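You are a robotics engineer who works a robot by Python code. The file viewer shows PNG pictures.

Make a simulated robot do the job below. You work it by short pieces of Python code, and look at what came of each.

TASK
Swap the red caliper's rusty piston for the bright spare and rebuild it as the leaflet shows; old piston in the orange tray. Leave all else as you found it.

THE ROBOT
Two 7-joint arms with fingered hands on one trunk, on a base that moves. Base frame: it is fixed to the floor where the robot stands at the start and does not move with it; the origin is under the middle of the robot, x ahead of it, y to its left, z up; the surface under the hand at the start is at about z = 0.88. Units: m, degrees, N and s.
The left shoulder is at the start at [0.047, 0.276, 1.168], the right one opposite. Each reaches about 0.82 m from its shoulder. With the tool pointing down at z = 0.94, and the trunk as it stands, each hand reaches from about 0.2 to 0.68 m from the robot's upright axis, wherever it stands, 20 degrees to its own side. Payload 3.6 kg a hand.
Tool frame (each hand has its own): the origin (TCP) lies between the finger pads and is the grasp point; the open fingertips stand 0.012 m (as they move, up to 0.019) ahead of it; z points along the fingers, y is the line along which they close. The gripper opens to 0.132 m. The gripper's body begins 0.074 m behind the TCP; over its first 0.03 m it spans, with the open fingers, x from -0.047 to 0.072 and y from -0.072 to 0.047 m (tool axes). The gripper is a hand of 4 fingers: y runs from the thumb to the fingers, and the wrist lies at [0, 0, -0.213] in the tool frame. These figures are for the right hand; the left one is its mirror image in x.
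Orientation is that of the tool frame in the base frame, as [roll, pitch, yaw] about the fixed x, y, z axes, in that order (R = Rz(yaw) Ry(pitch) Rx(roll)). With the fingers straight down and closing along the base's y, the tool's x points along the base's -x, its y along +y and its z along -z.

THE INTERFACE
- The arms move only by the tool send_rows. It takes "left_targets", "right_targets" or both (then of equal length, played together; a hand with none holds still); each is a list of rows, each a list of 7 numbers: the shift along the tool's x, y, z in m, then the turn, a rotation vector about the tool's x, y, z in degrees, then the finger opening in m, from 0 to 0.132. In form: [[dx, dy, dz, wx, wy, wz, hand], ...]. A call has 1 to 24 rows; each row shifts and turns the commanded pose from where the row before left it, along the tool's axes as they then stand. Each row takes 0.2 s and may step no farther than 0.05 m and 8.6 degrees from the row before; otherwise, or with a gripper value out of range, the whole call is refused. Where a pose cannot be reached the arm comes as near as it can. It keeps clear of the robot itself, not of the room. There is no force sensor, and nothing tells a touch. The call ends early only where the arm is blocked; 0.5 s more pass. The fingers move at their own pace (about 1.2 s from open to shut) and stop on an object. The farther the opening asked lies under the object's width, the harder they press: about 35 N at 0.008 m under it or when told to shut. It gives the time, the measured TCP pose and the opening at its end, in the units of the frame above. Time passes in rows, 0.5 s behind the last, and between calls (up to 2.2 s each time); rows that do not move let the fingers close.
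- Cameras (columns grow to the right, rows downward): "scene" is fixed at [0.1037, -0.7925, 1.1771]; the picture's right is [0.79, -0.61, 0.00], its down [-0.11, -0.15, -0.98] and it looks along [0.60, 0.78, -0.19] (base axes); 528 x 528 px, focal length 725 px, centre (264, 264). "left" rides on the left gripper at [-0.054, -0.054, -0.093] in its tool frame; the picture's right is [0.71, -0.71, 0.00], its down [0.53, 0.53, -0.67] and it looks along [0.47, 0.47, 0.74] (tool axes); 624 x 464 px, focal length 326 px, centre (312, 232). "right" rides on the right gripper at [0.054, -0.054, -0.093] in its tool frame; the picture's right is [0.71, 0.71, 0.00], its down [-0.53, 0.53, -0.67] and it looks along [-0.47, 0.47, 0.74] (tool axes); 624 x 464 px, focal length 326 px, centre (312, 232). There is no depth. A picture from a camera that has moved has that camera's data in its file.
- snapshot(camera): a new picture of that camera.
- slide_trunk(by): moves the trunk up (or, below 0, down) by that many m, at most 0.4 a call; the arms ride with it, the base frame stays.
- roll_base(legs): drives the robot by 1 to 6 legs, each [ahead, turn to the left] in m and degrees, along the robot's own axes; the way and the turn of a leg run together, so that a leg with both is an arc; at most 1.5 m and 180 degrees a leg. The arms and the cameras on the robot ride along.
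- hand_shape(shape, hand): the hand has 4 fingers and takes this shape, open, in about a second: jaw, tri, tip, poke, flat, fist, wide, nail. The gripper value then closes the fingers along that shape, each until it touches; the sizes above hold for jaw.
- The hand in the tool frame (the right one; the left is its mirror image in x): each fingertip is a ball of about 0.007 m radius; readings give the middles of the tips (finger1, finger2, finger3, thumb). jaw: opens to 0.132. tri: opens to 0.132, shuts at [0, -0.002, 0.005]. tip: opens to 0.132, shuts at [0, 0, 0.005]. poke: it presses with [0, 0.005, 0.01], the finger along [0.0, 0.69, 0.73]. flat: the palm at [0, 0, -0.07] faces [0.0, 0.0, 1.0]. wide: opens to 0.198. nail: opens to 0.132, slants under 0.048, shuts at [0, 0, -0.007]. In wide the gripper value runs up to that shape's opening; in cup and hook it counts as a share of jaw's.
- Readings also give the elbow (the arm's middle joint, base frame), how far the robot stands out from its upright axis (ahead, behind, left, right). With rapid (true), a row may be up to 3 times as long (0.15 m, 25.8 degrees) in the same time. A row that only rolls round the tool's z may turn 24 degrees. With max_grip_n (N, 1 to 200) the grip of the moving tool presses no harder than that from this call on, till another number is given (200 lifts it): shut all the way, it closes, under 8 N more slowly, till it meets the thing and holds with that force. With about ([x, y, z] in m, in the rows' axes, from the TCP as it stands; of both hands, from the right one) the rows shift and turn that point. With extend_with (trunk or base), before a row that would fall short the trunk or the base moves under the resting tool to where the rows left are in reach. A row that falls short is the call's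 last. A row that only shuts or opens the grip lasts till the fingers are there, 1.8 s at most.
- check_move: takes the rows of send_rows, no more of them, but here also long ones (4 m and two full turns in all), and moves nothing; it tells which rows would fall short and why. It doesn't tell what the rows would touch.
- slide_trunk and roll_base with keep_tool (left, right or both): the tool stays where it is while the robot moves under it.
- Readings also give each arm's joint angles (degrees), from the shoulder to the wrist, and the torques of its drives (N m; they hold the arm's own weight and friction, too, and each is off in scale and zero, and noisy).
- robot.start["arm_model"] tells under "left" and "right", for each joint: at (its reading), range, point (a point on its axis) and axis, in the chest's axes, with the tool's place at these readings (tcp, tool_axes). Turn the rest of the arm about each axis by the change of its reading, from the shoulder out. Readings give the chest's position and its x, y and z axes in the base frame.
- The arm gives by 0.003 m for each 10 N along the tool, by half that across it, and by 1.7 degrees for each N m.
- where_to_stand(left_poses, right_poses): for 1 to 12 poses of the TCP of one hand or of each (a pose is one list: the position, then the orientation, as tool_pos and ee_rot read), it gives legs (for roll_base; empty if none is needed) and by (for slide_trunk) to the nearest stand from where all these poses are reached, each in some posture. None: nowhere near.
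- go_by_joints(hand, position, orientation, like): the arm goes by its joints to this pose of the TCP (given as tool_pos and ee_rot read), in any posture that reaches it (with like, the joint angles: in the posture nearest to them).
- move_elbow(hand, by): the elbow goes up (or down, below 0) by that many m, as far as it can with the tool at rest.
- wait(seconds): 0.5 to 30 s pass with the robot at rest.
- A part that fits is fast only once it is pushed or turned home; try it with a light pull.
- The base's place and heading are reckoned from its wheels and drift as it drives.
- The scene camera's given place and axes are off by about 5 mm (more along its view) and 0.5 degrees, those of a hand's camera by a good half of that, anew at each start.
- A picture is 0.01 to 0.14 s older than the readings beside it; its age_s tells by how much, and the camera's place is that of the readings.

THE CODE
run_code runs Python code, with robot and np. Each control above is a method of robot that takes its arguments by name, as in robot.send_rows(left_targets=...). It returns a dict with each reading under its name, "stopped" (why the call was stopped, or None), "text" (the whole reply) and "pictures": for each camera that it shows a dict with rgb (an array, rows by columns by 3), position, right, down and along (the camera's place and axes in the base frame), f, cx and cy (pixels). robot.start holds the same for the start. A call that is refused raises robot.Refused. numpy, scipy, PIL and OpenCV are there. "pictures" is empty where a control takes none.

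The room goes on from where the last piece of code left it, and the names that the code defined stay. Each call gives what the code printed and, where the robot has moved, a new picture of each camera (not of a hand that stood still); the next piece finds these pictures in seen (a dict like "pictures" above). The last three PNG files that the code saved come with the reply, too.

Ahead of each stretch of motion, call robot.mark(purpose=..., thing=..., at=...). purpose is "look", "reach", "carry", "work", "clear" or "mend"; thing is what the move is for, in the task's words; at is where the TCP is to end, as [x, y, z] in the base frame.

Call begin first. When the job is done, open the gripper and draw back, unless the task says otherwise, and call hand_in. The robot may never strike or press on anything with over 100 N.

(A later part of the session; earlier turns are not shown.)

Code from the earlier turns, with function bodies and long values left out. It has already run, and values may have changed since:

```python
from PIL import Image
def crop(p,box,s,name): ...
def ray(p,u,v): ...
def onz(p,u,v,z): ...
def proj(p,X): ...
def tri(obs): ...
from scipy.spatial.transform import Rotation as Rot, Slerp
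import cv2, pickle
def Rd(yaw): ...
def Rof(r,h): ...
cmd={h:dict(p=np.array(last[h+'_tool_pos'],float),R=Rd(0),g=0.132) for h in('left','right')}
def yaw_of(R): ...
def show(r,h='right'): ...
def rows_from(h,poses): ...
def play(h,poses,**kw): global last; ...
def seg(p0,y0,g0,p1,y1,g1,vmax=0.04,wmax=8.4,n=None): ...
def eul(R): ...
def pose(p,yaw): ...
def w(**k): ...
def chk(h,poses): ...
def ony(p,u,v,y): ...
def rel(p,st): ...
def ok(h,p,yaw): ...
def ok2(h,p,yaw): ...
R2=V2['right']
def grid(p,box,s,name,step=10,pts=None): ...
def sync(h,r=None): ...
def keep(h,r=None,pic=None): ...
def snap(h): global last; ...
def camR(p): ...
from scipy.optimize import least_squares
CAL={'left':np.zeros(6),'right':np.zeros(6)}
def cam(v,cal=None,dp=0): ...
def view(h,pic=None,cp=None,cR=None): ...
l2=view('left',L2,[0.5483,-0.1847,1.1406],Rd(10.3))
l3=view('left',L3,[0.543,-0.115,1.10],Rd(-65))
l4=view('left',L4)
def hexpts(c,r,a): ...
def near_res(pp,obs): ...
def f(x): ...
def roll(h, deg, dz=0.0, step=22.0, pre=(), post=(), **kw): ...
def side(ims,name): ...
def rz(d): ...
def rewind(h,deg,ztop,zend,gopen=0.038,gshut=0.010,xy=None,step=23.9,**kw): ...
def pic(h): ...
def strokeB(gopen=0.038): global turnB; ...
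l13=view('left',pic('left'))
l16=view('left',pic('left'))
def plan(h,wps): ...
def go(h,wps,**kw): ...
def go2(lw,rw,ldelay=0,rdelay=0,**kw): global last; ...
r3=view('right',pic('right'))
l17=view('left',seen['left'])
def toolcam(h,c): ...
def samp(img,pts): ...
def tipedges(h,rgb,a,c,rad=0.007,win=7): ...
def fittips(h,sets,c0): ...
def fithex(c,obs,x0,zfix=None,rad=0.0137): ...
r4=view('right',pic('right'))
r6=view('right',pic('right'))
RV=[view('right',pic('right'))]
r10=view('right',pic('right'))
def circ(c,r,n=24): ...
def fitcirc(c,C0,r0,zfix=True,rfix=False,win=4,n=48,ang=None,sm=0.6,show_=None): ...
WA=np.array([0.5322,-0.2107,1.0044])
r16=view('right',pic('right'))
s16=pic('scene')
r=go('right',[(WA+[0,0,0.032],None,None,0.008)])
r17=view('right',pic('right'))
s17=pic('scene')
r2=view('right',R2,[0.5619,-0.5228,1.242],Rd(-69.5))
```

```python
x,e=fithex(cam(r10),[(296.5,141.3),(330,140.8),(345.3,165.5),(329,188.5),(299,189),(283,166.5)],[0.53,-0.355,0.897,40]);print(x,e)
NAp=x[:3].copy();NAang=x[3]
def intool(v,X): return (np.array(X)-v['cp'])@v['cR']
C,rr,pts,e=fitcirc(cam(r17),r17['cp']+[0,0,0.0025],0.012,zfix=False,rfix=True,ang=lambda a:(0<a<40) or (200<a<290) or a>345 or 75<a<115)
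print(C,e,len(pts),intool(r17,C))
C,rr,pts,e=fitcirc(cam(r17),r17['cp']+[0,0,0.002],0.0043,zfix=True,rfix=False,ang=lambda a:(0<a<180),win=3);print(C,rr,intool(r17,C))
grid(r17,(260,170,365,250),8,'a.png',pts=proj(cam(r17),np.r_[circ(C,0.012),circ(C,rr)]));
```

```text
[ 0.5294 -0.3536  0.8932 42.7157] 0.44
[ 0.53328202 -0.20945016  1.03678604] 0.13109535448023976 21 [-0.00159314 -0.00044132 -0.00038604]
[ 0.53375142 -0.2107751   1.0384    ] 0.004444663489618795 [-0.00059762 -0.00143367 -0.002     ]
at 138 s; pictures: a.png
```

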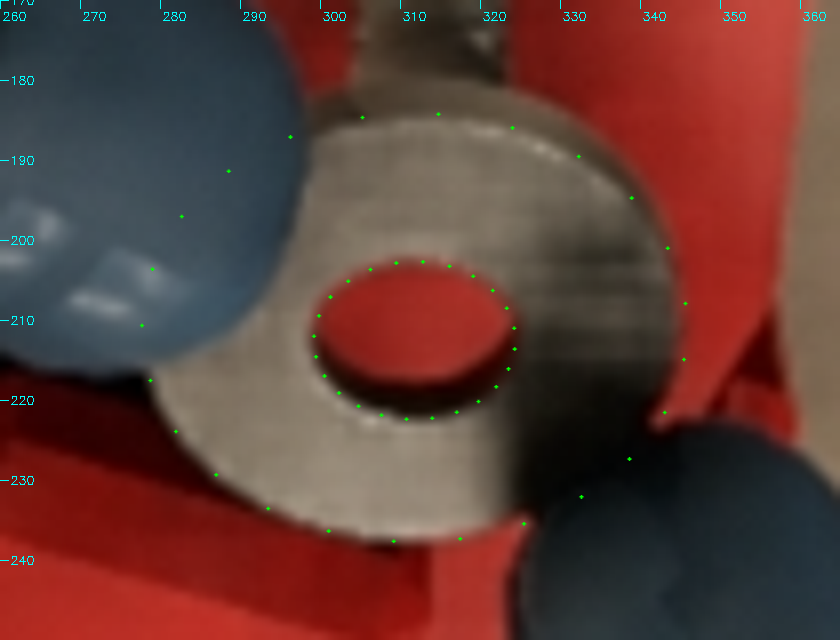

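```python
def over(X,yaw,off): 
    o=Rd(yaw)@np.array([off[0],off[1],0]);return np.array(X,float)-o
WAp=over([0.5295,-0.3540,0.895],45,(-0.001,-0.001))
robot.mark(purpose='carry',thing='near washer',at=list(WAp))
r=go('right',[([0.532,-0.26,1.042],60,None,0.025),([0.53,-0.33,1.02],52,None,0.03),([WAp[0],WAp[1],0.96],45,None,0.03),(WAp+[0,0,0.02],None,None,0.02),(WAp+[0,0,0.008],None,None,0.006)])
print(r['right_fingertips'])
r18=view('right',pic('right'));s18=pic('scene')
side([grid(r18,(240,140,390,280),4,None),grid(s18,(285,410,395,490),7,None)],'a.png')
```

```text
t 140.9 stop None | pos [ 0.5308 -0.356   0.9034] yaw 45.4 err mm [ 2.7 -2.   0.4] rot [-0.    0.28  0.4 ] gap 0.0178
   q [74.4, 41.4, -88.4, 103.6, 78.1, -71.8, -46.2] tau [15.16, 3.39, 5.73, 0.54, -0.09, -0.13, 0.04]
[[0.0813, 0.001, 0.0009], [0.0004, 0.0147, -0.0067], [-0.0799, 0.0006, 0.0024], [-0.0004, -0.0175, -0.0067]]
picture pose - cmd: mm [ 1.2 -0.7 -0.4] deg [0.14 0.2  0.33]
at 141 s; pictures: scene, right, a.png
```

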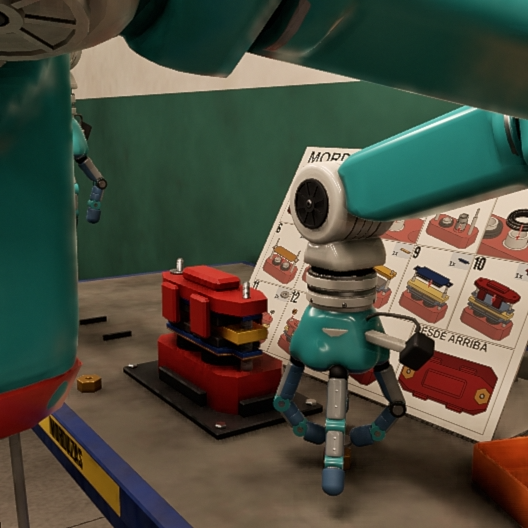

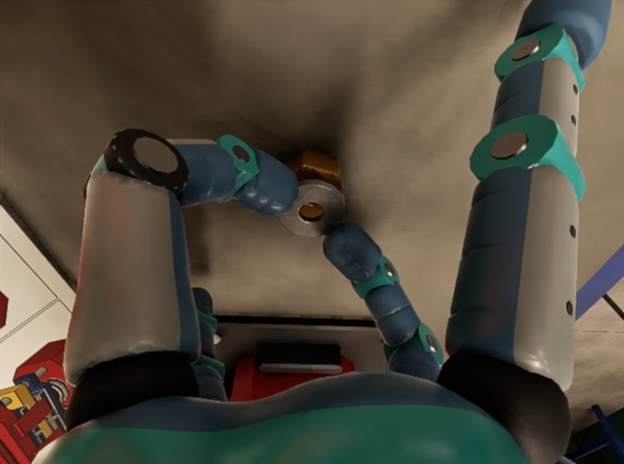

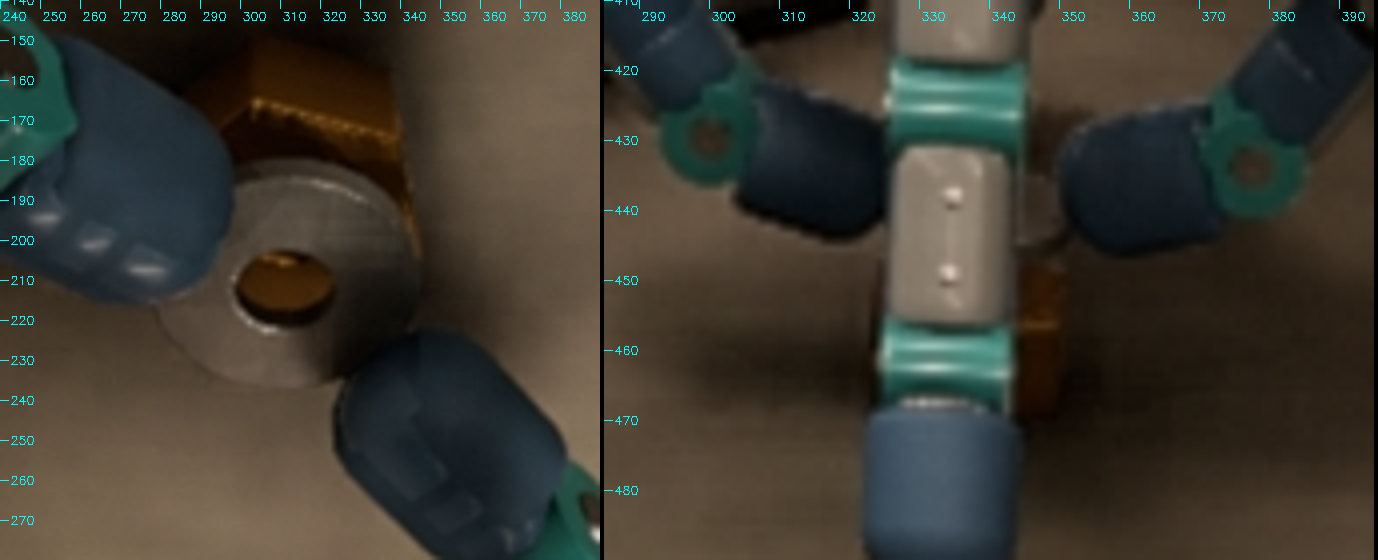

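```python
WAp[2]=0.8938
r=go('right',[(WAp+[0,0,0.002],None,None,0.004),(WAp,None,None)])
r19=view('right',pic('right'))
robot.mark(purpose='clear',thing='near washer',at=list(WAp+[0,0,0.03]))
r=go('right',[(None,None,0.033),(WAp+[0,0,0.025],None,None,0.01)])
print(r['right_fingertips'])
r20=view('right',pic('right'));s20=pic('scene')
side([grid(r19,(260,140,370,260),4,None),grid(r20,(260,120,370,240),4,None),grid(s20,(305,410,375,490),6,None)],'a.png')
print(fithex(cam(l16),[(288.7,159.3),(315.3,143.7),(342.7,158.3),(341.3,185),(316,197),(289.7,185.8)],[0.43,-0.05,0.897,30]))
```

```text
t 141.7 stop None | pos [ 0.5289 -0.3563  0.8956] yaw 45.4 err mm [ 0.8 -2.3  1.8] rot [-0.    0.28  0.4 ] gap 0.0178
   q [73.7, 40.9, -88.8, 103.0, 77.2, -71.2, -46.2] tau [14.54, 3.26, 5.47, 1.02, -0.12, 0.04, 0.05]
picture pose - cmd: mm [ 1.3 -2.9  1.3] deg [0.05 0.12 0.32]
t 143.9 stop None | pos [ 0.5296 -0.3554  0.9195] yaw 45.4 err mm [ 1.5 -1.4  0.7] rot [0.07 0.21 0.4 ] gap 0.0326
   q [75.7, 42.4, -87.2, 105.1, 79.6, -73.2, -45.9] tau [14.61, 3.44, 5.5, 0.3, -0.04, -0.03, -0.03]
[[0.094, -0.0004, -0.006], [-0.0006, 0.0247, -0.0059], [-0.0956, 0.0, -0.009], [-0.0003, -0.0232, -0.0073]]
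picture pose - cmd: mm [ 1.2 -1.  -0.2] deg [0.01 0.19 0.43]
(array([ 0.4319, -0.05  ,  0.8939, 30.9453]), np.float64(0.49))
at 144 s; pictures: scene, right, a.png
```

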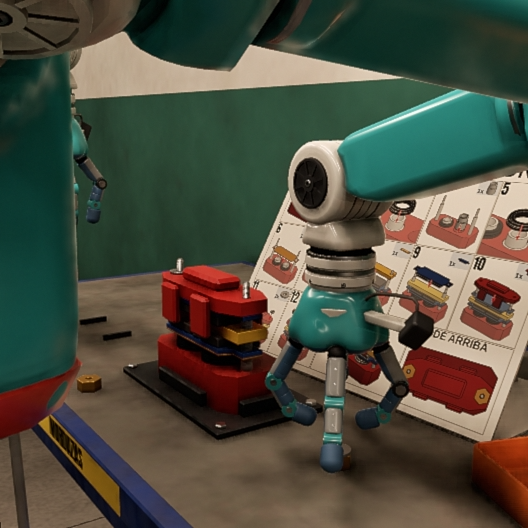

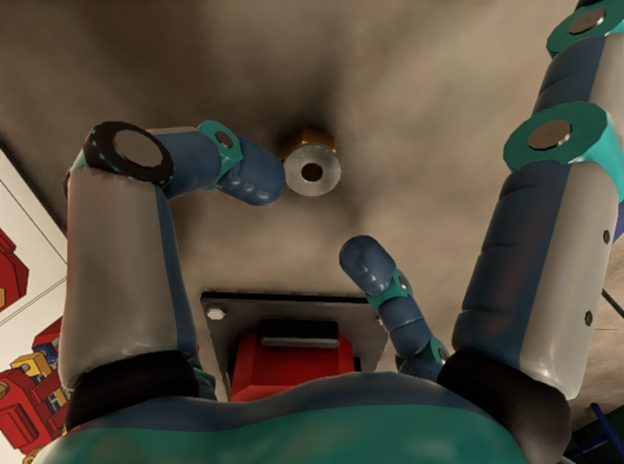

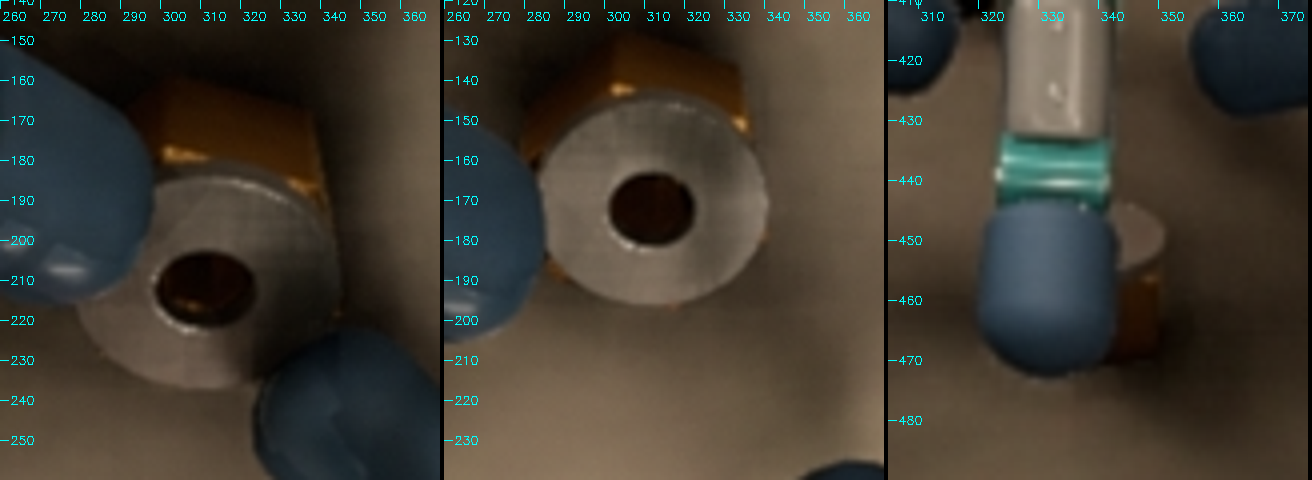

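```python
ZT=0.8825
NBp=np.array([0.4319,-0.05,0.8945]);NBang=30.9
robot.mark(purpose='reach',thing='far washer',at=[0.5417,-0.0673,1.006])
r=robot.hand_shape(shape='nail',hand='left');last=r;cmd['left']['g']=0.132
r=go2([([0.50,0.03,1.07],95,0.033),([0.5417,-0.0673,1.05],108.6,0.033,0.025),([0.5417,-0.0673,1.024],None,None,0.01),(None,None,None)],
      [([0.535,-0.37,1.0],None,0.07),([0.55,-0.43,1.11],None,0.132)],ldelay=1,max_grip_n=20)
print(r['left_fingertips'])
l18=view('left',pic('left'))
C,rr,pts,e=fitcirc(cam(l18),[0.5417,-0.0673,1.009],0.012,zfix=False,rfix=True,ang=lambda a:not(a<30 or a>330 or 250<a<290));print(C,rr,len(pts),e)
side([grid(l18,(230,120,400,290),4,None,pts=proj(cam(l18),circ(C,0.012))),grid(pic('scene'),(130,225,230,290),7,None)],'a.png')
```

```text
t 147.8 stop None | pos [ 0.5393 -0.0687  1.024 ] yaw 108.8 err mm [-2.4 -1.4  0. ] rot [0.06 0.13 0.2 ] gap 0.0334
   q [71.2, 39.8, -60.0, 95.2, -99.7, 97.3, 74.9] tau [15.32, 3.13, 5.69, 2.63, 0.0, -0.02, 0.04]
t 147.8 stop None | pos [ 0.5515 -0.4305  1.1105] yaw 45.4 err mm [ 1.5 -0.5  0.5] rot [-0.    0.28  0.4 ] gap 0.1321
   q [89.3, 63.3, -74.5, 112.2, 101.8, -88.1, -57.7] tau [13.7, 3.38, 5.65, -0.86, -0.06, 0.03, -0.01]
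[[-0.0939, -0.0005, -0.0072], [-0.0001, 0.0229, -0.0069], [0.0957, -0.0001, -0.0087], [0.0005, -0.0229, -0.0071]]
picture pose - cmd: mm [-2.   1.3 -1.8] deg [0.05 0.11 0.2 ]
[ 0.54221021 -0.06951296  1.00713784] 0.012 34 0.04666819959391836
at 148 s; pictures: scene, right, left, a.png
```

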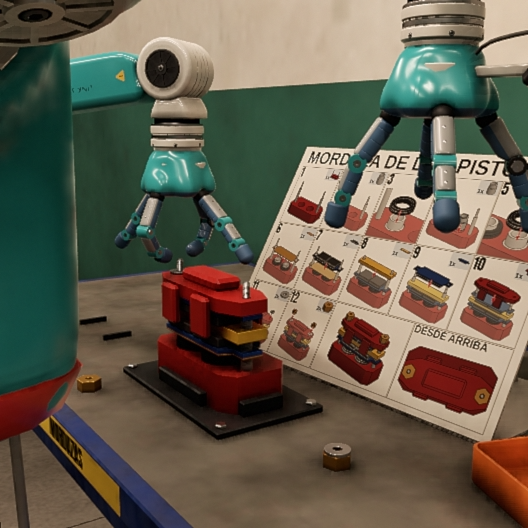

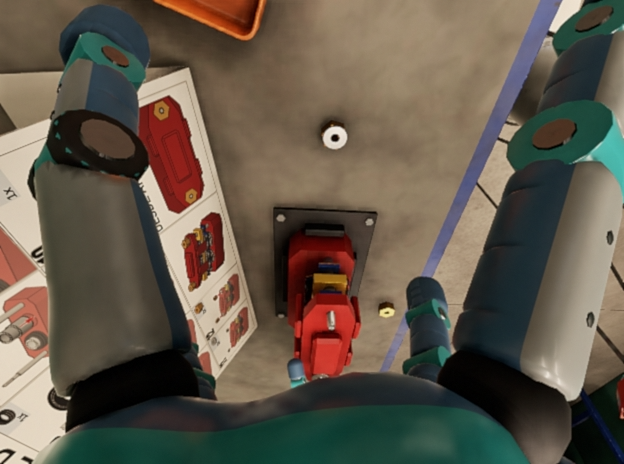

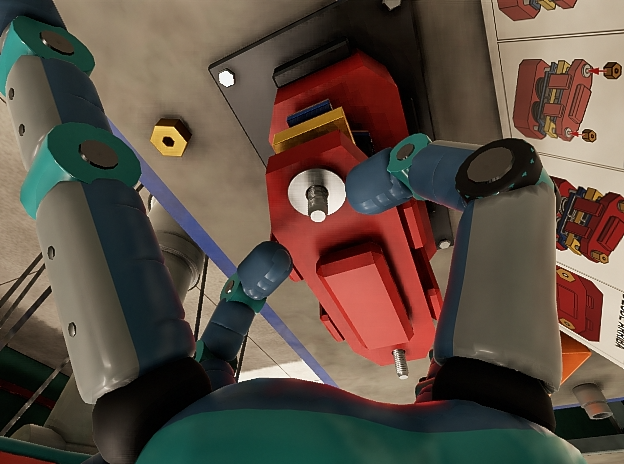

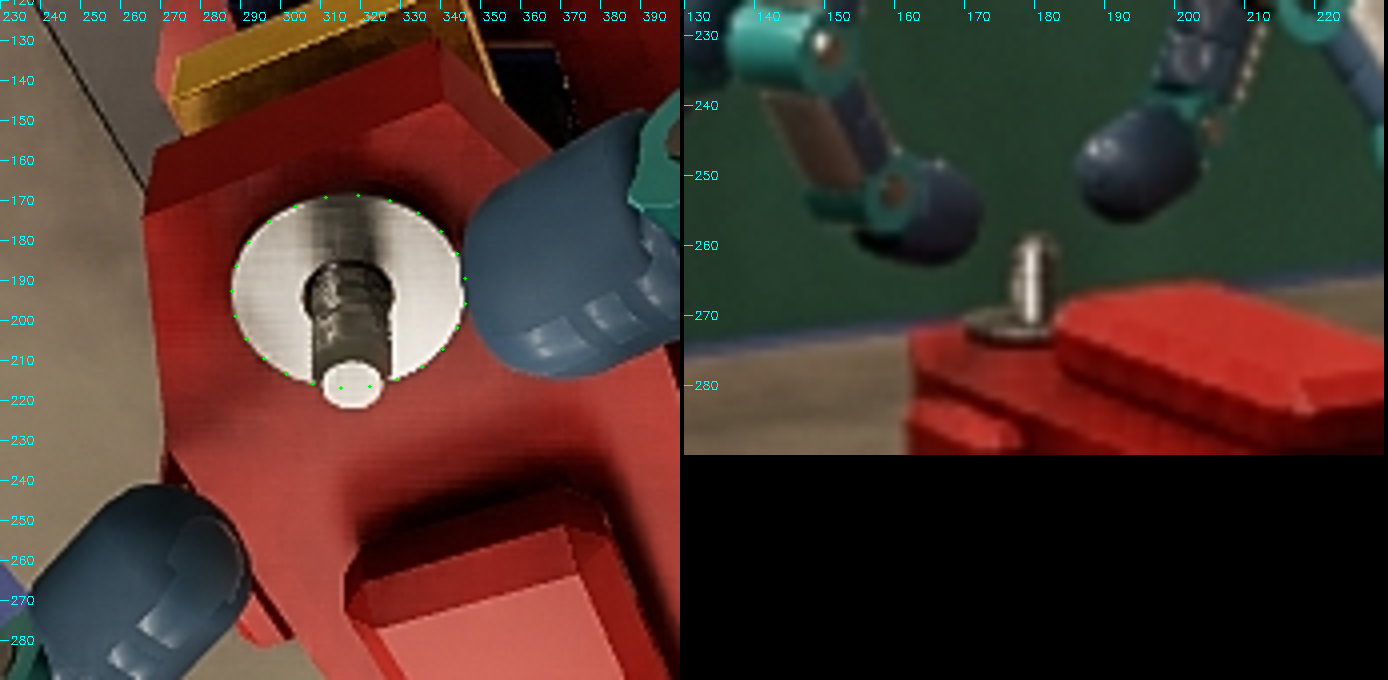

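```python
W={'fl':[0.4938,-0.0333,0.8937],'fr':[0.483,-0.2417,0.8937],'bl':[0.604,-0.0396,0.8937],'br':[0.592,-0.248,0.8937],'sB':[0.5417,-0.068,1.0222],'sA':[0.5329,-0.2129,1.0222],'nB':[0.4319,-0.05,0.8945]}
def sheet(items,name,hw=13,s=8,cols=6):
    ims=[]
    for lab,c,X in items:
        q=proj(c,X);b=(int(q[0])-hw,int(q[1])-hw,int(q[0])+hw,int(q[1])+hw)
        im=grid(c,b,s,None,step=5,pts=q);cv2.putText(im,lab,(40,im.shape[0]-6),0,0.5,(255,255,0),1);ims.append(np.pad(im,((0,3),(0,3),(0,0))))
        print(lab,q.round(1),end='; ')
    while len(ims)%cols:ims.append(ims[0]*0)
    Image.fromarray(np.concatenate([np.concatenate(ims[i:i+cols],1) for i in range(0,len(ims),cols)],0)).save(name)
LV=dict(l2=l2,l3=l3,l4=l4,l13=l13,l16=l16,l17=l17,l18=l18)
items=[('l2','fr'),('l2','bl'),('l2','sA'),('l2','sB'),('l3','fl'),('l3','sB'),('l4','fl'),('l4','sB'),('l13','fr'),('l13','bl'),('l13','sA'),('l16','fl'),('l16','nB'),('l17','fl'),('l17','nB'),('l18','fl'),('l18','br'),('l18','sA'),('l18','sB'),('l18','nB')]
sheet([(a+' '+b,cam(LV[a]),W[b]) for a,b in items],'a.png',cols=5,s=9)
```

```text
l2 fr [399.1  74. ]; l2 bl [163.3  90.3]; l2 sA [363.8  94.4]; l2 sB [195.8 192.5]; l3 fl [390.  129.8]; l3 sB [340.4 192.9]; l4 fl [378.3  16.3]; l4 sB [314.6 163.4]; l13 fr [ 86.5 129.5]; l13 bl [381.7 134.3]; l13 sA [ 80.6 277.7]; l16 fl [398.9 244.8]; l16 nB [315.7 173.1]; l17 fl [452.1 153.2]; l17 nB [407.  205.9]; l18 fl [223.7  78.7]; l18 br [444.6 244.3]; l18 sA [400.8 376.3]; l18 sB [314.6 215.2]; l18 nB [168.5 140.3];
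at 148 s; pictures: a.png
```

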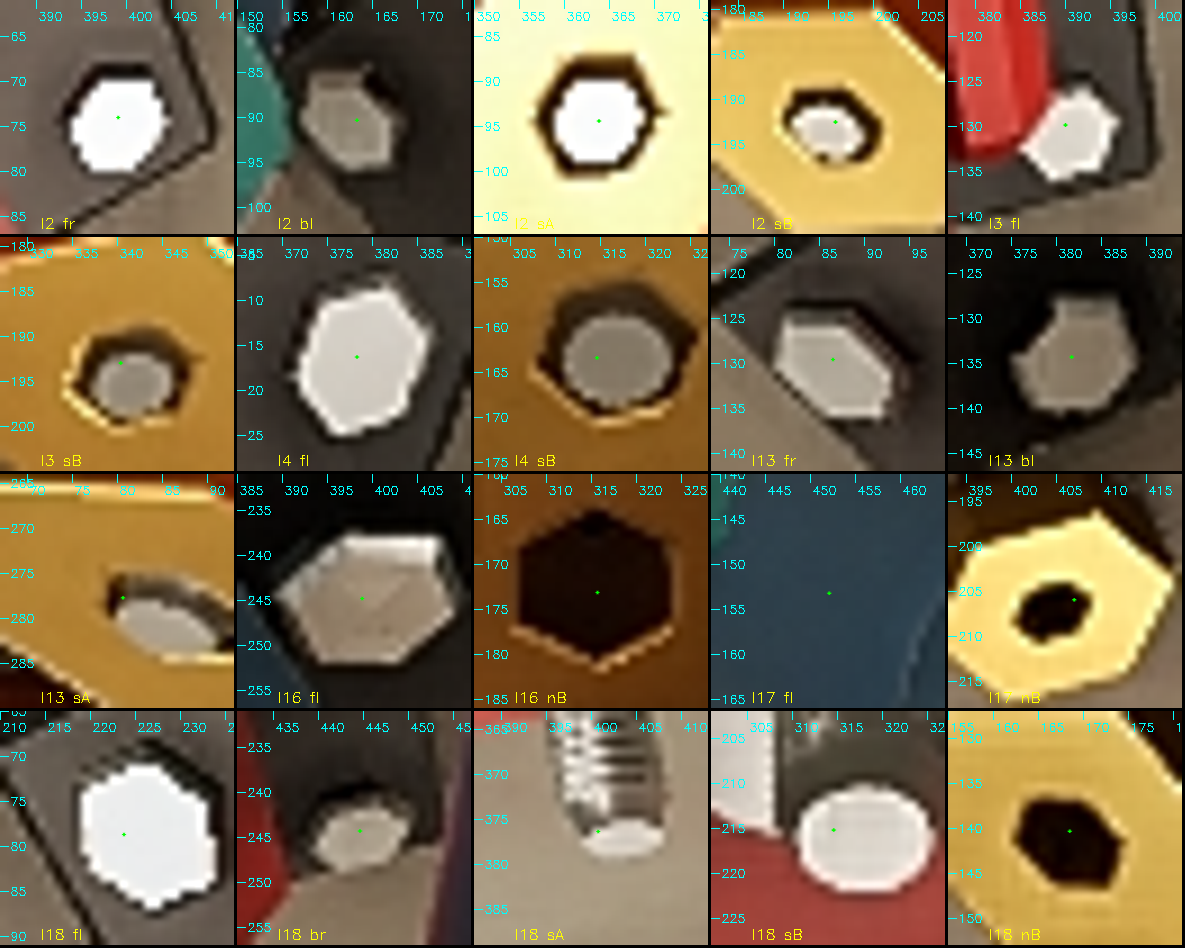

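```python
def bundle(h,OBS,W0,cal0,calsig=(0.002,0.004),psig=0.0005,rsig=0.0017,extra=None):
    names=sorted({k for v,o in OBS for k in o});nv=len(OBS)
    def unpack(x): return x[:6],{k:x[6+3*i:9+3*i] for i,k in enumerate(names)},x[6+3*len(names):].reshape(nv,6)
    def f(x):
        cal,Wd,dv=unpack(x);res=list((cal[:3]-cal0[:3])/calsig[0])+list((cal[3:]-cal0[3:])/calsig[1])
        for (v,o),d in zip(OBS,dv):
            v2=dict(v);v2['cR']=Rot.from_rotvec(d[3:]).as_matrix()@v['cR'];c=cam(v2,cal,d[:3])
            res+=list(d[:3]/psig)+list(d[3:]/rsig)
            for k,q in o.items():res+=list((proj(c,Wd[k])-q)/0.4)
        for k in names:res+=list((Wd[k]-W0[k])/0.01)
        if extra:res+=list(extra(Wd))
        return np.array(res)
    s_=least_squares(f,np.r_[cal0,np.concatenate([W0[k] for k in names]),np.zeros(6*nv)],x_scale=0.001)
    cal,Wd,dv=unpack(s_.x);cov=np.linalg.inv(s_.jac.T@s_.jac)
    print('cost',s_.cost,'cal',(cal[:3]*1000).round(2),np.degrees(cal[3:]).round(2),'+-',(np.sqrt(np.diag(cov))[:3]*1000).round(2))
    for k in names:print(k,Wd[k].round(4))
    print((dv[:,:3]*1000).round(1).tolist())
    return cal,Wd
W['sA0']=W['sA'];W['sB0']=W['sB']
OL=[(l2,dict(fr=(399.1,74.9),bl=(162.5,90.9),sA0=(363.8,94.3),sB0=(194.9,193.2))),(l3,dict(fl=(390.5,130.8),sB0=(341.6,195.3))),(l4,dict(fl=(378.7,16.8),sB0=(316.9,163.6))),
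(l13,dict(fr=(86.5,131.0),bl=(382.1,135.3),sA=(85.5,281.3))),(l16,dict(fl=(399.4,246),nB=(315.5,173))),(l17,dict(nB=(404.6,207.1),bl=(587.3,55.5))),
(l18,dict(fl=(226.5,79),br=(444.8,245),sA=(403.4,377),sB=(318,216.2),nB=(168.3,141.6)))]
def exL(D):
    r=list((D['fl']+D['br']-D['fr']-D['bl'])/0.0002)+[(D['fl']-D['fr'])[2]/0.0003,(D['fl']-D['bl'])[2]/0.0003]
    r+=[(D['sA'][2]-D[k][2])/0.0003 for k in('sB','sA0','sB0')]
    r+=list((D['sA']-D['sA0'])/0.001)+list((D['sB']-D['sB0'])/0.001)+[(np.linalg.norm(D['sA']-D['sB'])-np.linalg.norm(D['sA0']-D['sB0']))/0.0002]
    return r
calL,WL=bundle('left',OL,W,np.zeros(6),extra=exL)
print(np.linalg.norm(WL['sA']-WL['sB']),np.degrees(np.arctan2(*(WL['sB']-WL['sA'])[1::-1])))
```

```text
cost 11.092220935897812 cal [-2.11  0.64 -0.08] [ 0.   0.2 -0.1] +- [0.46 0.65 1.72]
bl [ 0.6038 -0.0389  0.8928]
br [ 0.5922 -0.2483  0.8929]
fl [ 0.4941 -0.0332  0.8929]
fr [ 0.4825 -0.2426  0.893 ]
nB [ 0.4304 -0.05    0.8943]
sA [ 0.5344 -0.2129  1.0223]
sA0 [ 0.5339 -0.2132  1.0223]
sB [ 0.5421 -0.0673  1.0223]
sB0 [ 0.5419 -0.0676  1.0222]
[[-0.3, -0.1, -0.1], [0.3, -0.2, -0.3], [0.8, 0.1, 0.4], [-0.7, 0.2, 0.1], [-0.2, 0.2, -0.3], [0.3, -0.3, 0.4], [-0.3, 0.2, -0.2]]
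0.1457564863453569 86.97225053535644
at 148 s; pictures: none, as the robot has not moved
```

```python
CAL['left']=calL.copy()
C,rr,pts,e=fitcirc(cam(l18),[0.5417,-0.0673,1.009],0.012,zfix=False,rfix=True,ang=lambda a:not(a<30 or a>330 or 250<a<290));print(C,rr,len(pts),e)
WB=np.array([0.5422,-0.0677,1.0052])
r=go('left',[(WB+[0,0,0.005],None,None,0.007),(WB,None,None,0.002)])
l19=view('left',pic('left'))
r=go('left',[(None,None,0.0)],max_grip_n=5);print(r['left_fingertips'])
robot.mark(purpose='carry',thing='far washer',at=[0.4304,-0.05,0.8945])
r=go('left',[(WB+[0,0,0.008],None,None,0.004),(WB+[0,0,0.032],None,None,0.008)]);print(r['left_fingertips'])
l20=view('left',pic('left'))
side([grid(l19,(260,160,380,280),4,None),grid(l20,(260,140,380,280),4,None),grid(pic('scene'),(145,225,215,290),6,None)],'a.png')
```

```text
[ 0.54198579 -0.06812665  1.00741623] 0.012 34 0.04715370494412594
t 149.1 stop None | pos [ 0.5417 -0.0661  1.0047] yaw 108.8 err mm [-0.5  1.6 -0.5] rot [0.09 0.03 0.2 ] gap 0.033
   q [69.6, 39.2, -61.2, 94.4, -101.4, 95.5, 74.3] tau [15.15, 3.1, 5.75, 3.12, -0.05, -0.03, 0.08]
picture pose - cmd: mm [-1.   2.4 -1.4] deg [0.05 0.17 0.14]
t 149.8 stop None | pos [ 0.5416 -0.0663  1.0048] yaw 108.8 err mm [-0.6  1.4 -0.4] rot [0.09 0.03 0.2 ] gap 0.0227
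   q [69.7, 39.2, -61.2, 94.5, -101.4, 95.5, 74.3] tau [15.12, 3.25, 5.44, 2.81, 0.03, 0.06, 0.08]
[[-0.0954, -0.0004, -0.0086], [-0.0003, 0.0171, -0.0069], [0.0957, -0.0001, -0.0087], [0.0004, -0.0176, -0.0076]]
t 151.3 stop None | pos [ 0.5397 -0.0684  1.0361] yaw 108.8 err mm [-2.5 -0.7 -1.1] rot [0.09 0.03 0.2 ] gap 0.0194
   q [72.4, 40.0, -59.4, 95.2, -98.5, 98.3, 75.1] tau [16.23, 3.82, 6.14, 2.76, 0.04, 0.06, 0.05]
[[-0.0816, -0.0003, 0.0011], [-0.0002, 0.0158, -0.0074], [0.08, -0.0001, 0.0019], [-0.0002, -0.0164, -0.0075]]
picture pose - cmd: mm [-3.6  0.9 -1.4] deg [ 0.04  0.17 -0.02]
at 151 s; pictures: scene, left, a.png
```

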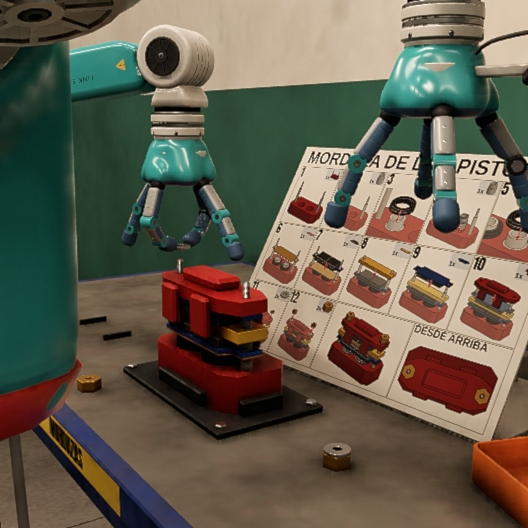

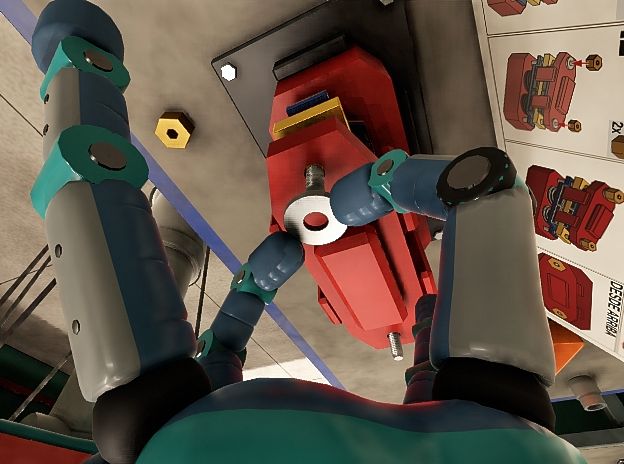

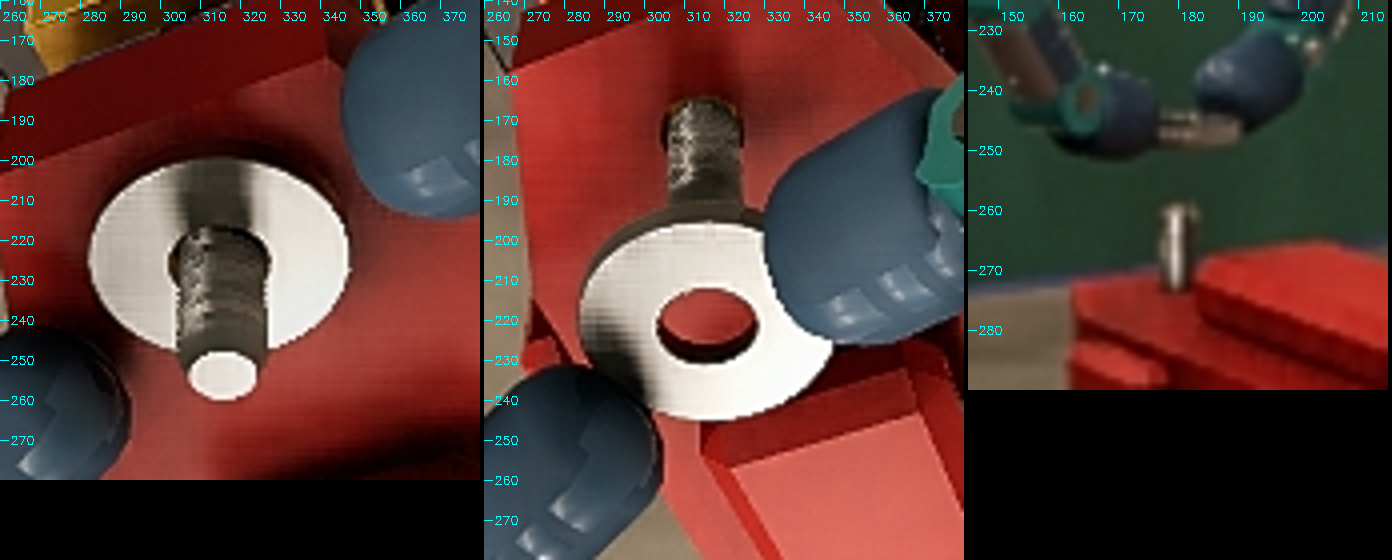

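```python
C,rr,pts,e=fitcirc(cam(l20),l20['cp']+[0,0,0.002],0.0044,zfix=True,rfix=False,ang=lambda a:(0<a<180),win=3);off=intool(l20,C);print(off,rr)
WBp=over([0.4304,-0.05,0.8945],108.6,off)
r=go('left',[([0.50,-0.061,1.048],None,None,0.025),([0.445,-0.052,1.035],None,None,0.03),([WBp[0],WBp[1],0.985],None,None,0.03),(WBp+[0,0,0.02],None,None,0.025),(WBp+[0,0,0.004],None,None,0.006)])
l21=view('left',pic('left'))
side([grid(l21,(260,150,380,270),5,None,pts=proj(cam(l21),hexpts([0.4304,-0.05,0.8943],0.0137,30.9))),grid(pic('scene'),(65,345,125,405),9,None)],'a.png')
```

```text
[-1.10858404e-04  1.65294563e-05 -2.00000000e-03] 0.004749314443799037
t 154.1 stop None | pos [ 0.4297 -0.0493  0.8963] yaw 108.8 err mm [-0.8  0.8 -2.2] rot [0.09 0.03 0.2 ] gap 0.0192
   q [52.6, 47.0, -67.7, 115.9, -114.9, 87.9, 84.9] tau [12.42, 3.85, 4.89, 4.18, -0.13, -0.1, 0.01]
picture pose - cmd: mm [-1.6  1.3 -1.7] deg [0.07 0.15 0.09]
at 154 s; pictures: scene, left, a.png
```

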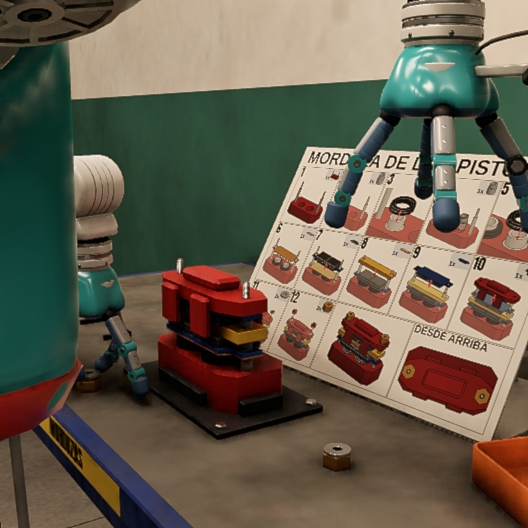

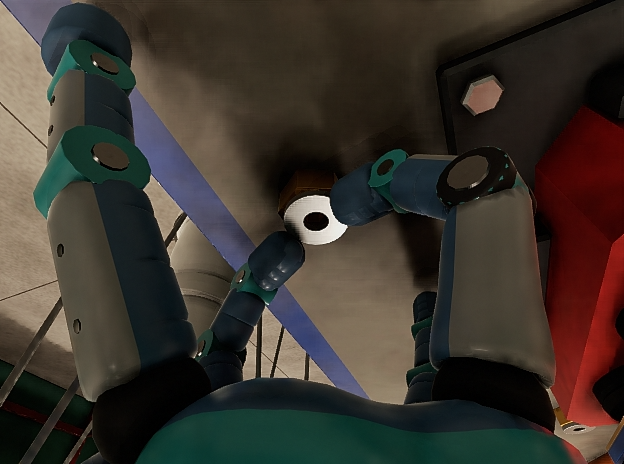

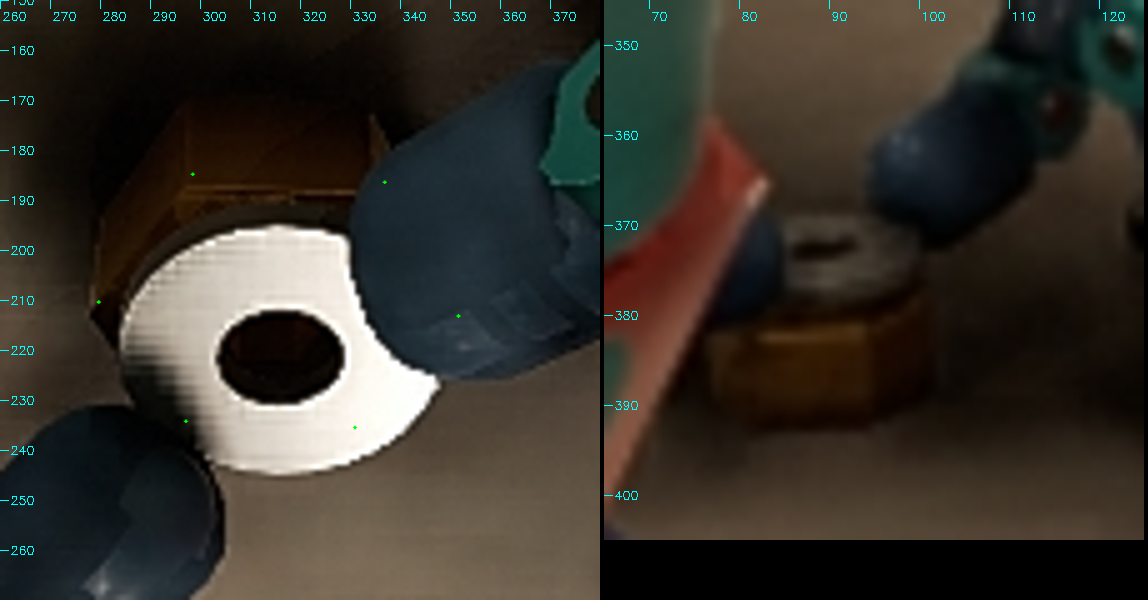

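```python
WBp=WBp+[-0.0003,-0.0005,0.0003]
r=go('left',[(WBp,None,None,0.002)])
robot.mark(purpose='clear',thing='far washer',at=list(WBp+[0,0,0.03]))
r=go('left',[(None,None,0.033),(WBp+[0,0,0.025],None,None,0.01)])
l22=view('left',pic('left'))
SA,SB=WL['sA'].copy(),WL['sB'].copy();CC=(SA+SB)/2;EY=(SB-SA);EY[2]=0;EY/=np.linalg.norm(EY);EX=np.array([EY[1],-EY[0],0]);PSI=132.0
def cal_(x,y,z): return np.r_[(CC+x*EX+y*EY)[:2],z]
GB=cal_(0,0.011,1.0185)
robot.mark(purpose='reach',thing='red bridge of the caliper',at=list(GB))
r=go('left',[([0.435,-0.052,1.02],115,0.07),([0.47,-0.08,1.07],125,0.11)],max_grip_n=30)
r=robot.hand_shape(shape='jaw',hand='left');last=r;cmd['left']['g']=0.132
r=go('left',[(cal_(0,0.011,1.065),PSI,0.068,0.025),(GB+[0,0,0.025],None,None,0.011),(None,None,None)])
l23=view('left',pic('left'))
def box(c,hx,hy,z,y0=0): return np.array([cal_(sx*hx,y0+sy*hy,z) for sx in(-1,1) for sy in(-1,1)])
side([grid(l22,(270,130,360,220),4,None),grid(l23,(180,0,440,330),3,None,pts=proj(cam(l23),np.r_[box(0,0.0123,0.0368,1.019),[SA,SB]]))],'a.png')
```

```text
t 154.8 stop None | pos [ 0.429  -0.0512  0.8953] yaw 108.8 err mm [-1.2 -0.6  0.5] rot [0.09 0.03 0.2 ] gap 0.0192
   q [52.4, 46.8, -67.8, 115.8, -115.3, 87.7, 84.9] tau [11.59, 2.93, 4.76, 3.66, -0.03, -0.02, 0.05]
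t 156.8 stop None | pos [ 0.4293 -0.0511  0.9193] yaw 108.7 err mm [-0.9 -0.5 -0.5] rot [0.19 0.06 0.1 ] gap 0.0334
   q [54.4, 47.7, -65.9, 118.0, -112.2, 90.1, 86.1] tau [12.02, 3.4, 4.97, 3.34, 0.0, 0.02, 0.05]
picture pose - cmd: mm [-1.   0.7 -0.4] deg [-0.02 -0.    0.07]
t 158.3 stop None | pos [ 0.4682 -0.0789  1.0664] yaw 125.1 err mm [-1.8  1.1 -3.6] rot [ 0.2  -0.11  0.1 ] gap 0.1014
   q [74.3, 46.2, -59.7, 113.5, -91.8, 98.9, 105.5] tau [14.67, 3.37, 5.89, 2.53, -0.04, 0.06, 0.02]
t 161.1 stop None | pos [ 0.5369 -0.1291  1.0426] yaw 132.1 err mm [-1.9  0.  -0.9] rot [ 0.28 -0.01  0.1 ] gap 0.0629
   q [77.9, 33.0, -64.1, 93.2, -96.8, 96.4, 105.5] tau [15.43, 3.11, 5.65, 2.39, 0.01, -0.02, 0.03]
picture pose - cmd: mm [-2.9  1.2 -1.1] deg [ 0.19 -0.    0.02]
at 161 s; pictures: scene, left, a.png
```

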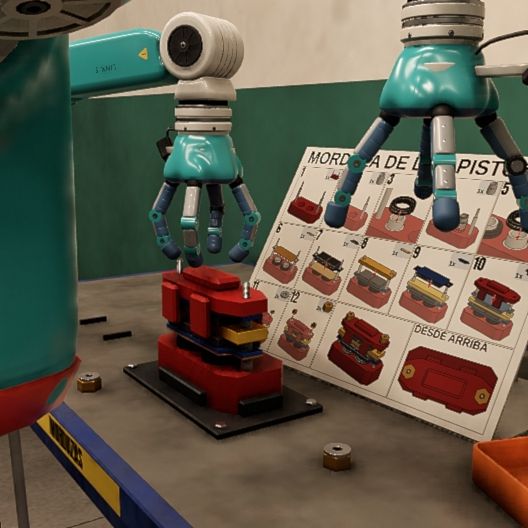

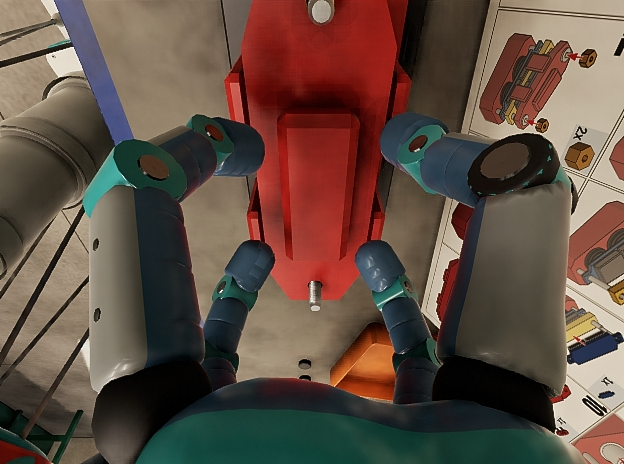

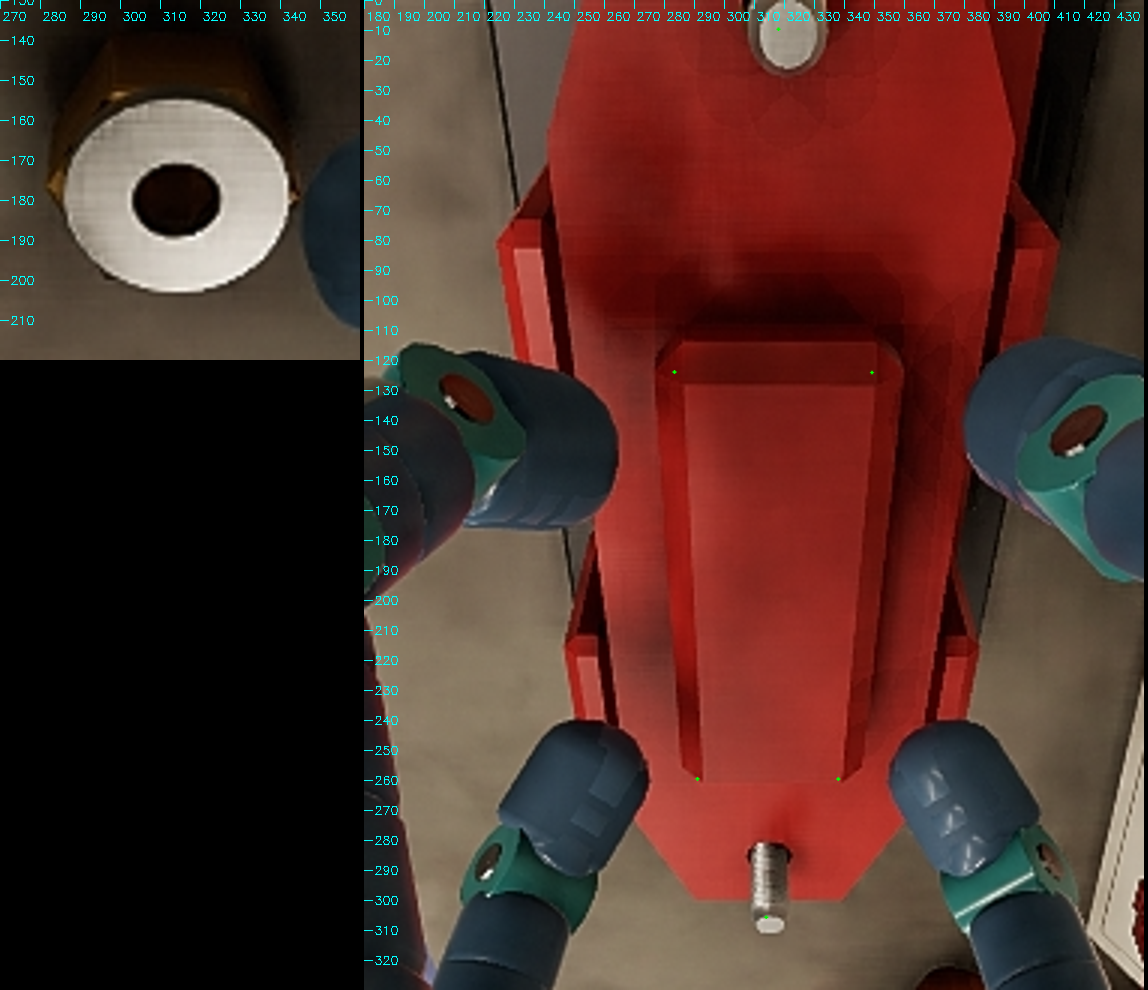

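```python
GB=cal_(0.0006,0.008,1.0185)
r=go('left',[(GB+[0,0,0.008],None,None,0.009),(GB,None,None,0.004),(None,None,0.040)],max_grip_n=30);print(r['left_fingertips'])
l24=view('left',pic('left'))
robot.mark(purpose='carry',thing='red bridge of the caliper',at=[0.47,0.335,0.942])
r=go('left',[(GB+[0,0,0.008],None,None,0.003)]);print(r['left_fingertips'])
l25=view('left',pic('left'))
side([grid(l24,(200,0,430,350),2.5,None),grid(l25,(200,0,430,350),2.5,None)],'a.png');grid(pic('scene'),(140,220,300,400),5,'b.png');
```

```text
t 163.9 stop None | pos [ 0.5386 -0.1322  1.0177] yaw 131.9 err mm [-0.6 -0.1 -0.8] rot [ 0.07  0.07 -0.1 ] gap 0.0454
   q [75.9, 31.7, -65.7, 91.9, -98.9, 94.2, 104.8] tau [17.47, 2.84, 6.41, 2.62, -0.26, -0.03, 0.03]
[[-0.0278, 0.0001, 0.0044], [0.0004, 0.0283, 0.0033], [0.027, -0.0001, 0.0046], [-0.0005, -0.028, 0.0044]]
picture pose - cmd: mm [-1.9  1.8 -1.6] deg [ 0.04  0.18 -0.04]
t 164.9 stop None | pos [ 0.5391 -0.1319  1.0247] yaw 131.9 err mm [-0.1  0.2 -1.8] rot [ 0.14 -0.01 -0.1 ] gap 0.0454
   q [76.7, 31.9, -65.3, 92.0, -98.3, 94.9, 105.0] tau [18.99, 3.14, 7.38, 2.57, -0.23, -0.2, 0.02]
[[-0.0278, 0.0001, 0.0044], [0.0004, 0.0283, 0.0033], [0.027, -0.0001, 0.0046], [-0.0005, -0.028, 0.0044]]
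picture pose - cmd: mm [-1.7  2.1 -2. ] deg [ 0.11  0.08 -0.06]
at 165 s; pictures: scene, left, a.png, b.png
```

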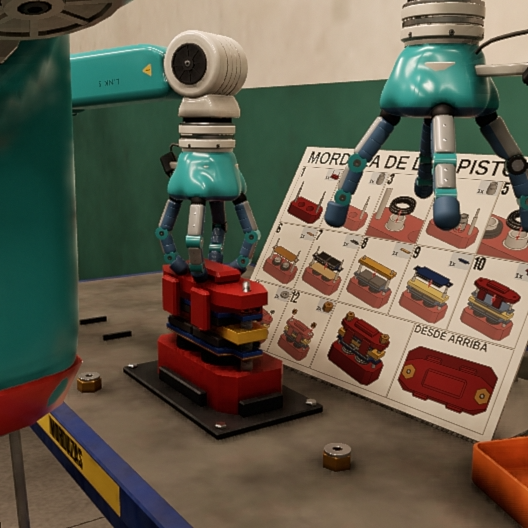

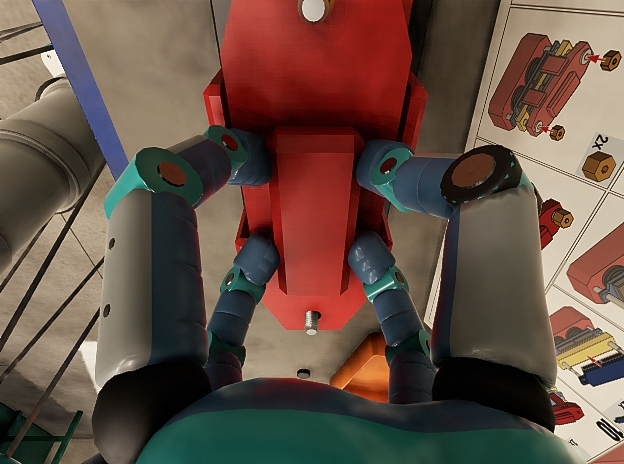

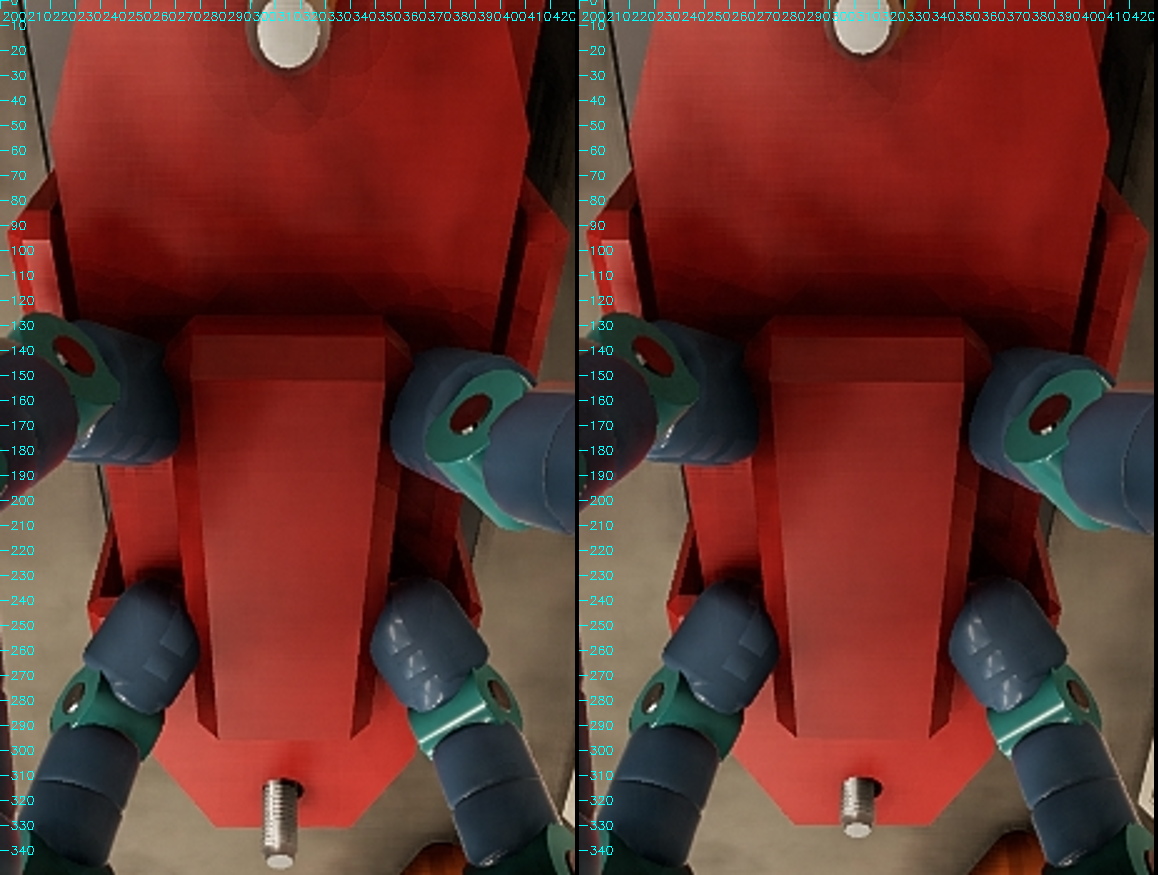

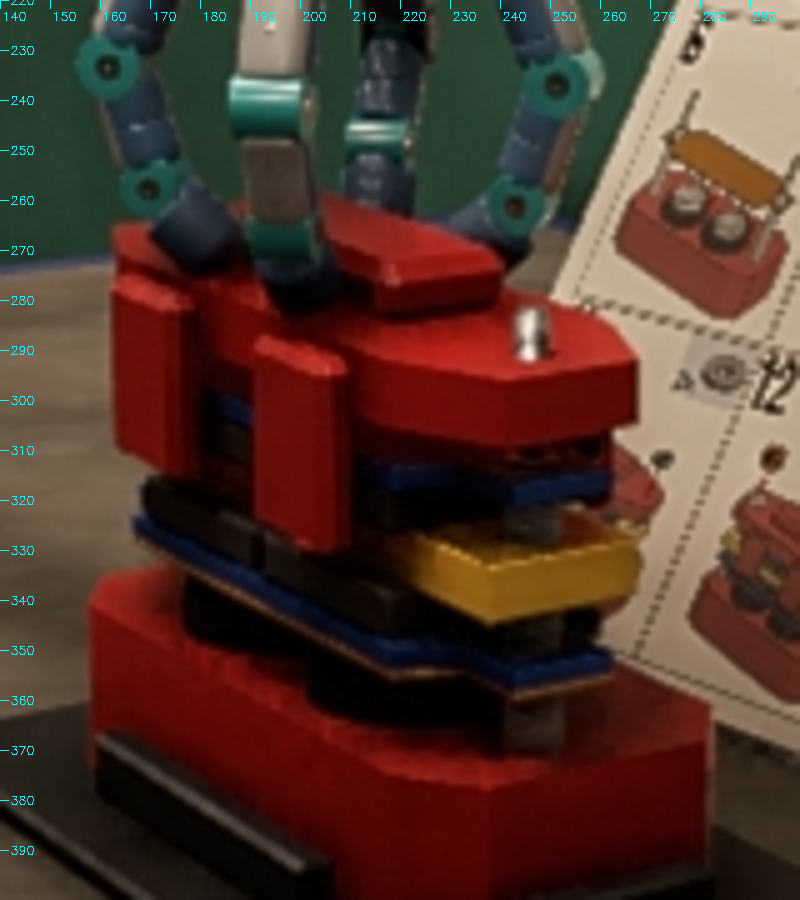

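```python
GB=cal_(0.0,0.008,1.0185)
r=go('left',[(GB+[0,0,0.020],None,None,0.004),(GB+[0,0,0.038],None,None,0.006)])
REF={}
REF['bridge']=dict(l=view('left',pic('left')),s=pic('scene'),r=pic('right'),G=GB.copy())
r=go('left',[(GB+[0,0,0.08],None,None,0.015)])
l26=view('left',pic('left'));s26=pic('scene')
side([grid(REF['bridge']['l'],(200,0,430,350),2.5,None),grid(REF['bridge']['s'],(145,220,285,380),5,None)],'a.png');grid(s26,(140,190,300,400),5,'b.png');
```

```text
t 167.5 stop None | pos [ 0.5375 -0.1323  1.0542] yaw 131.9 err mm [-1.1 -0.2 -2.3] rot [ 0.14 -0.01 -0.1 ] gap 0.0454
   q [79.2, 32.7, -63.4, 92.6, -95.6, 97.3, 105.6] tau [17.24, 3.16, 7.2, 2.6, -0.05, -0.11, 0.08]
picture pose - cmd: mm [-2.   1.9 -2.8] deg [0.13 0.05 0.02]
t 168.8 stop None | pos [ 0.5376 -0.1319  1.0973] yaw 131.9 err mm [-1.   0.2 -1.2] rot [ 0.07 -0.07 -0.1 ] gap 0.0454
   q [83.4, 34.0, -61.9, 92.4, -91.3, 99.8, 105.9] tau [18.4, 3.55, 7.89, 2.48, 0.04, -0.01, 0.07]
picture pose - cmd: mm [-2.7  2.3 -1.3] deg [0.17 0.1  0.09]
at 169 s; pictures: scene, left, a.png, b.png
```

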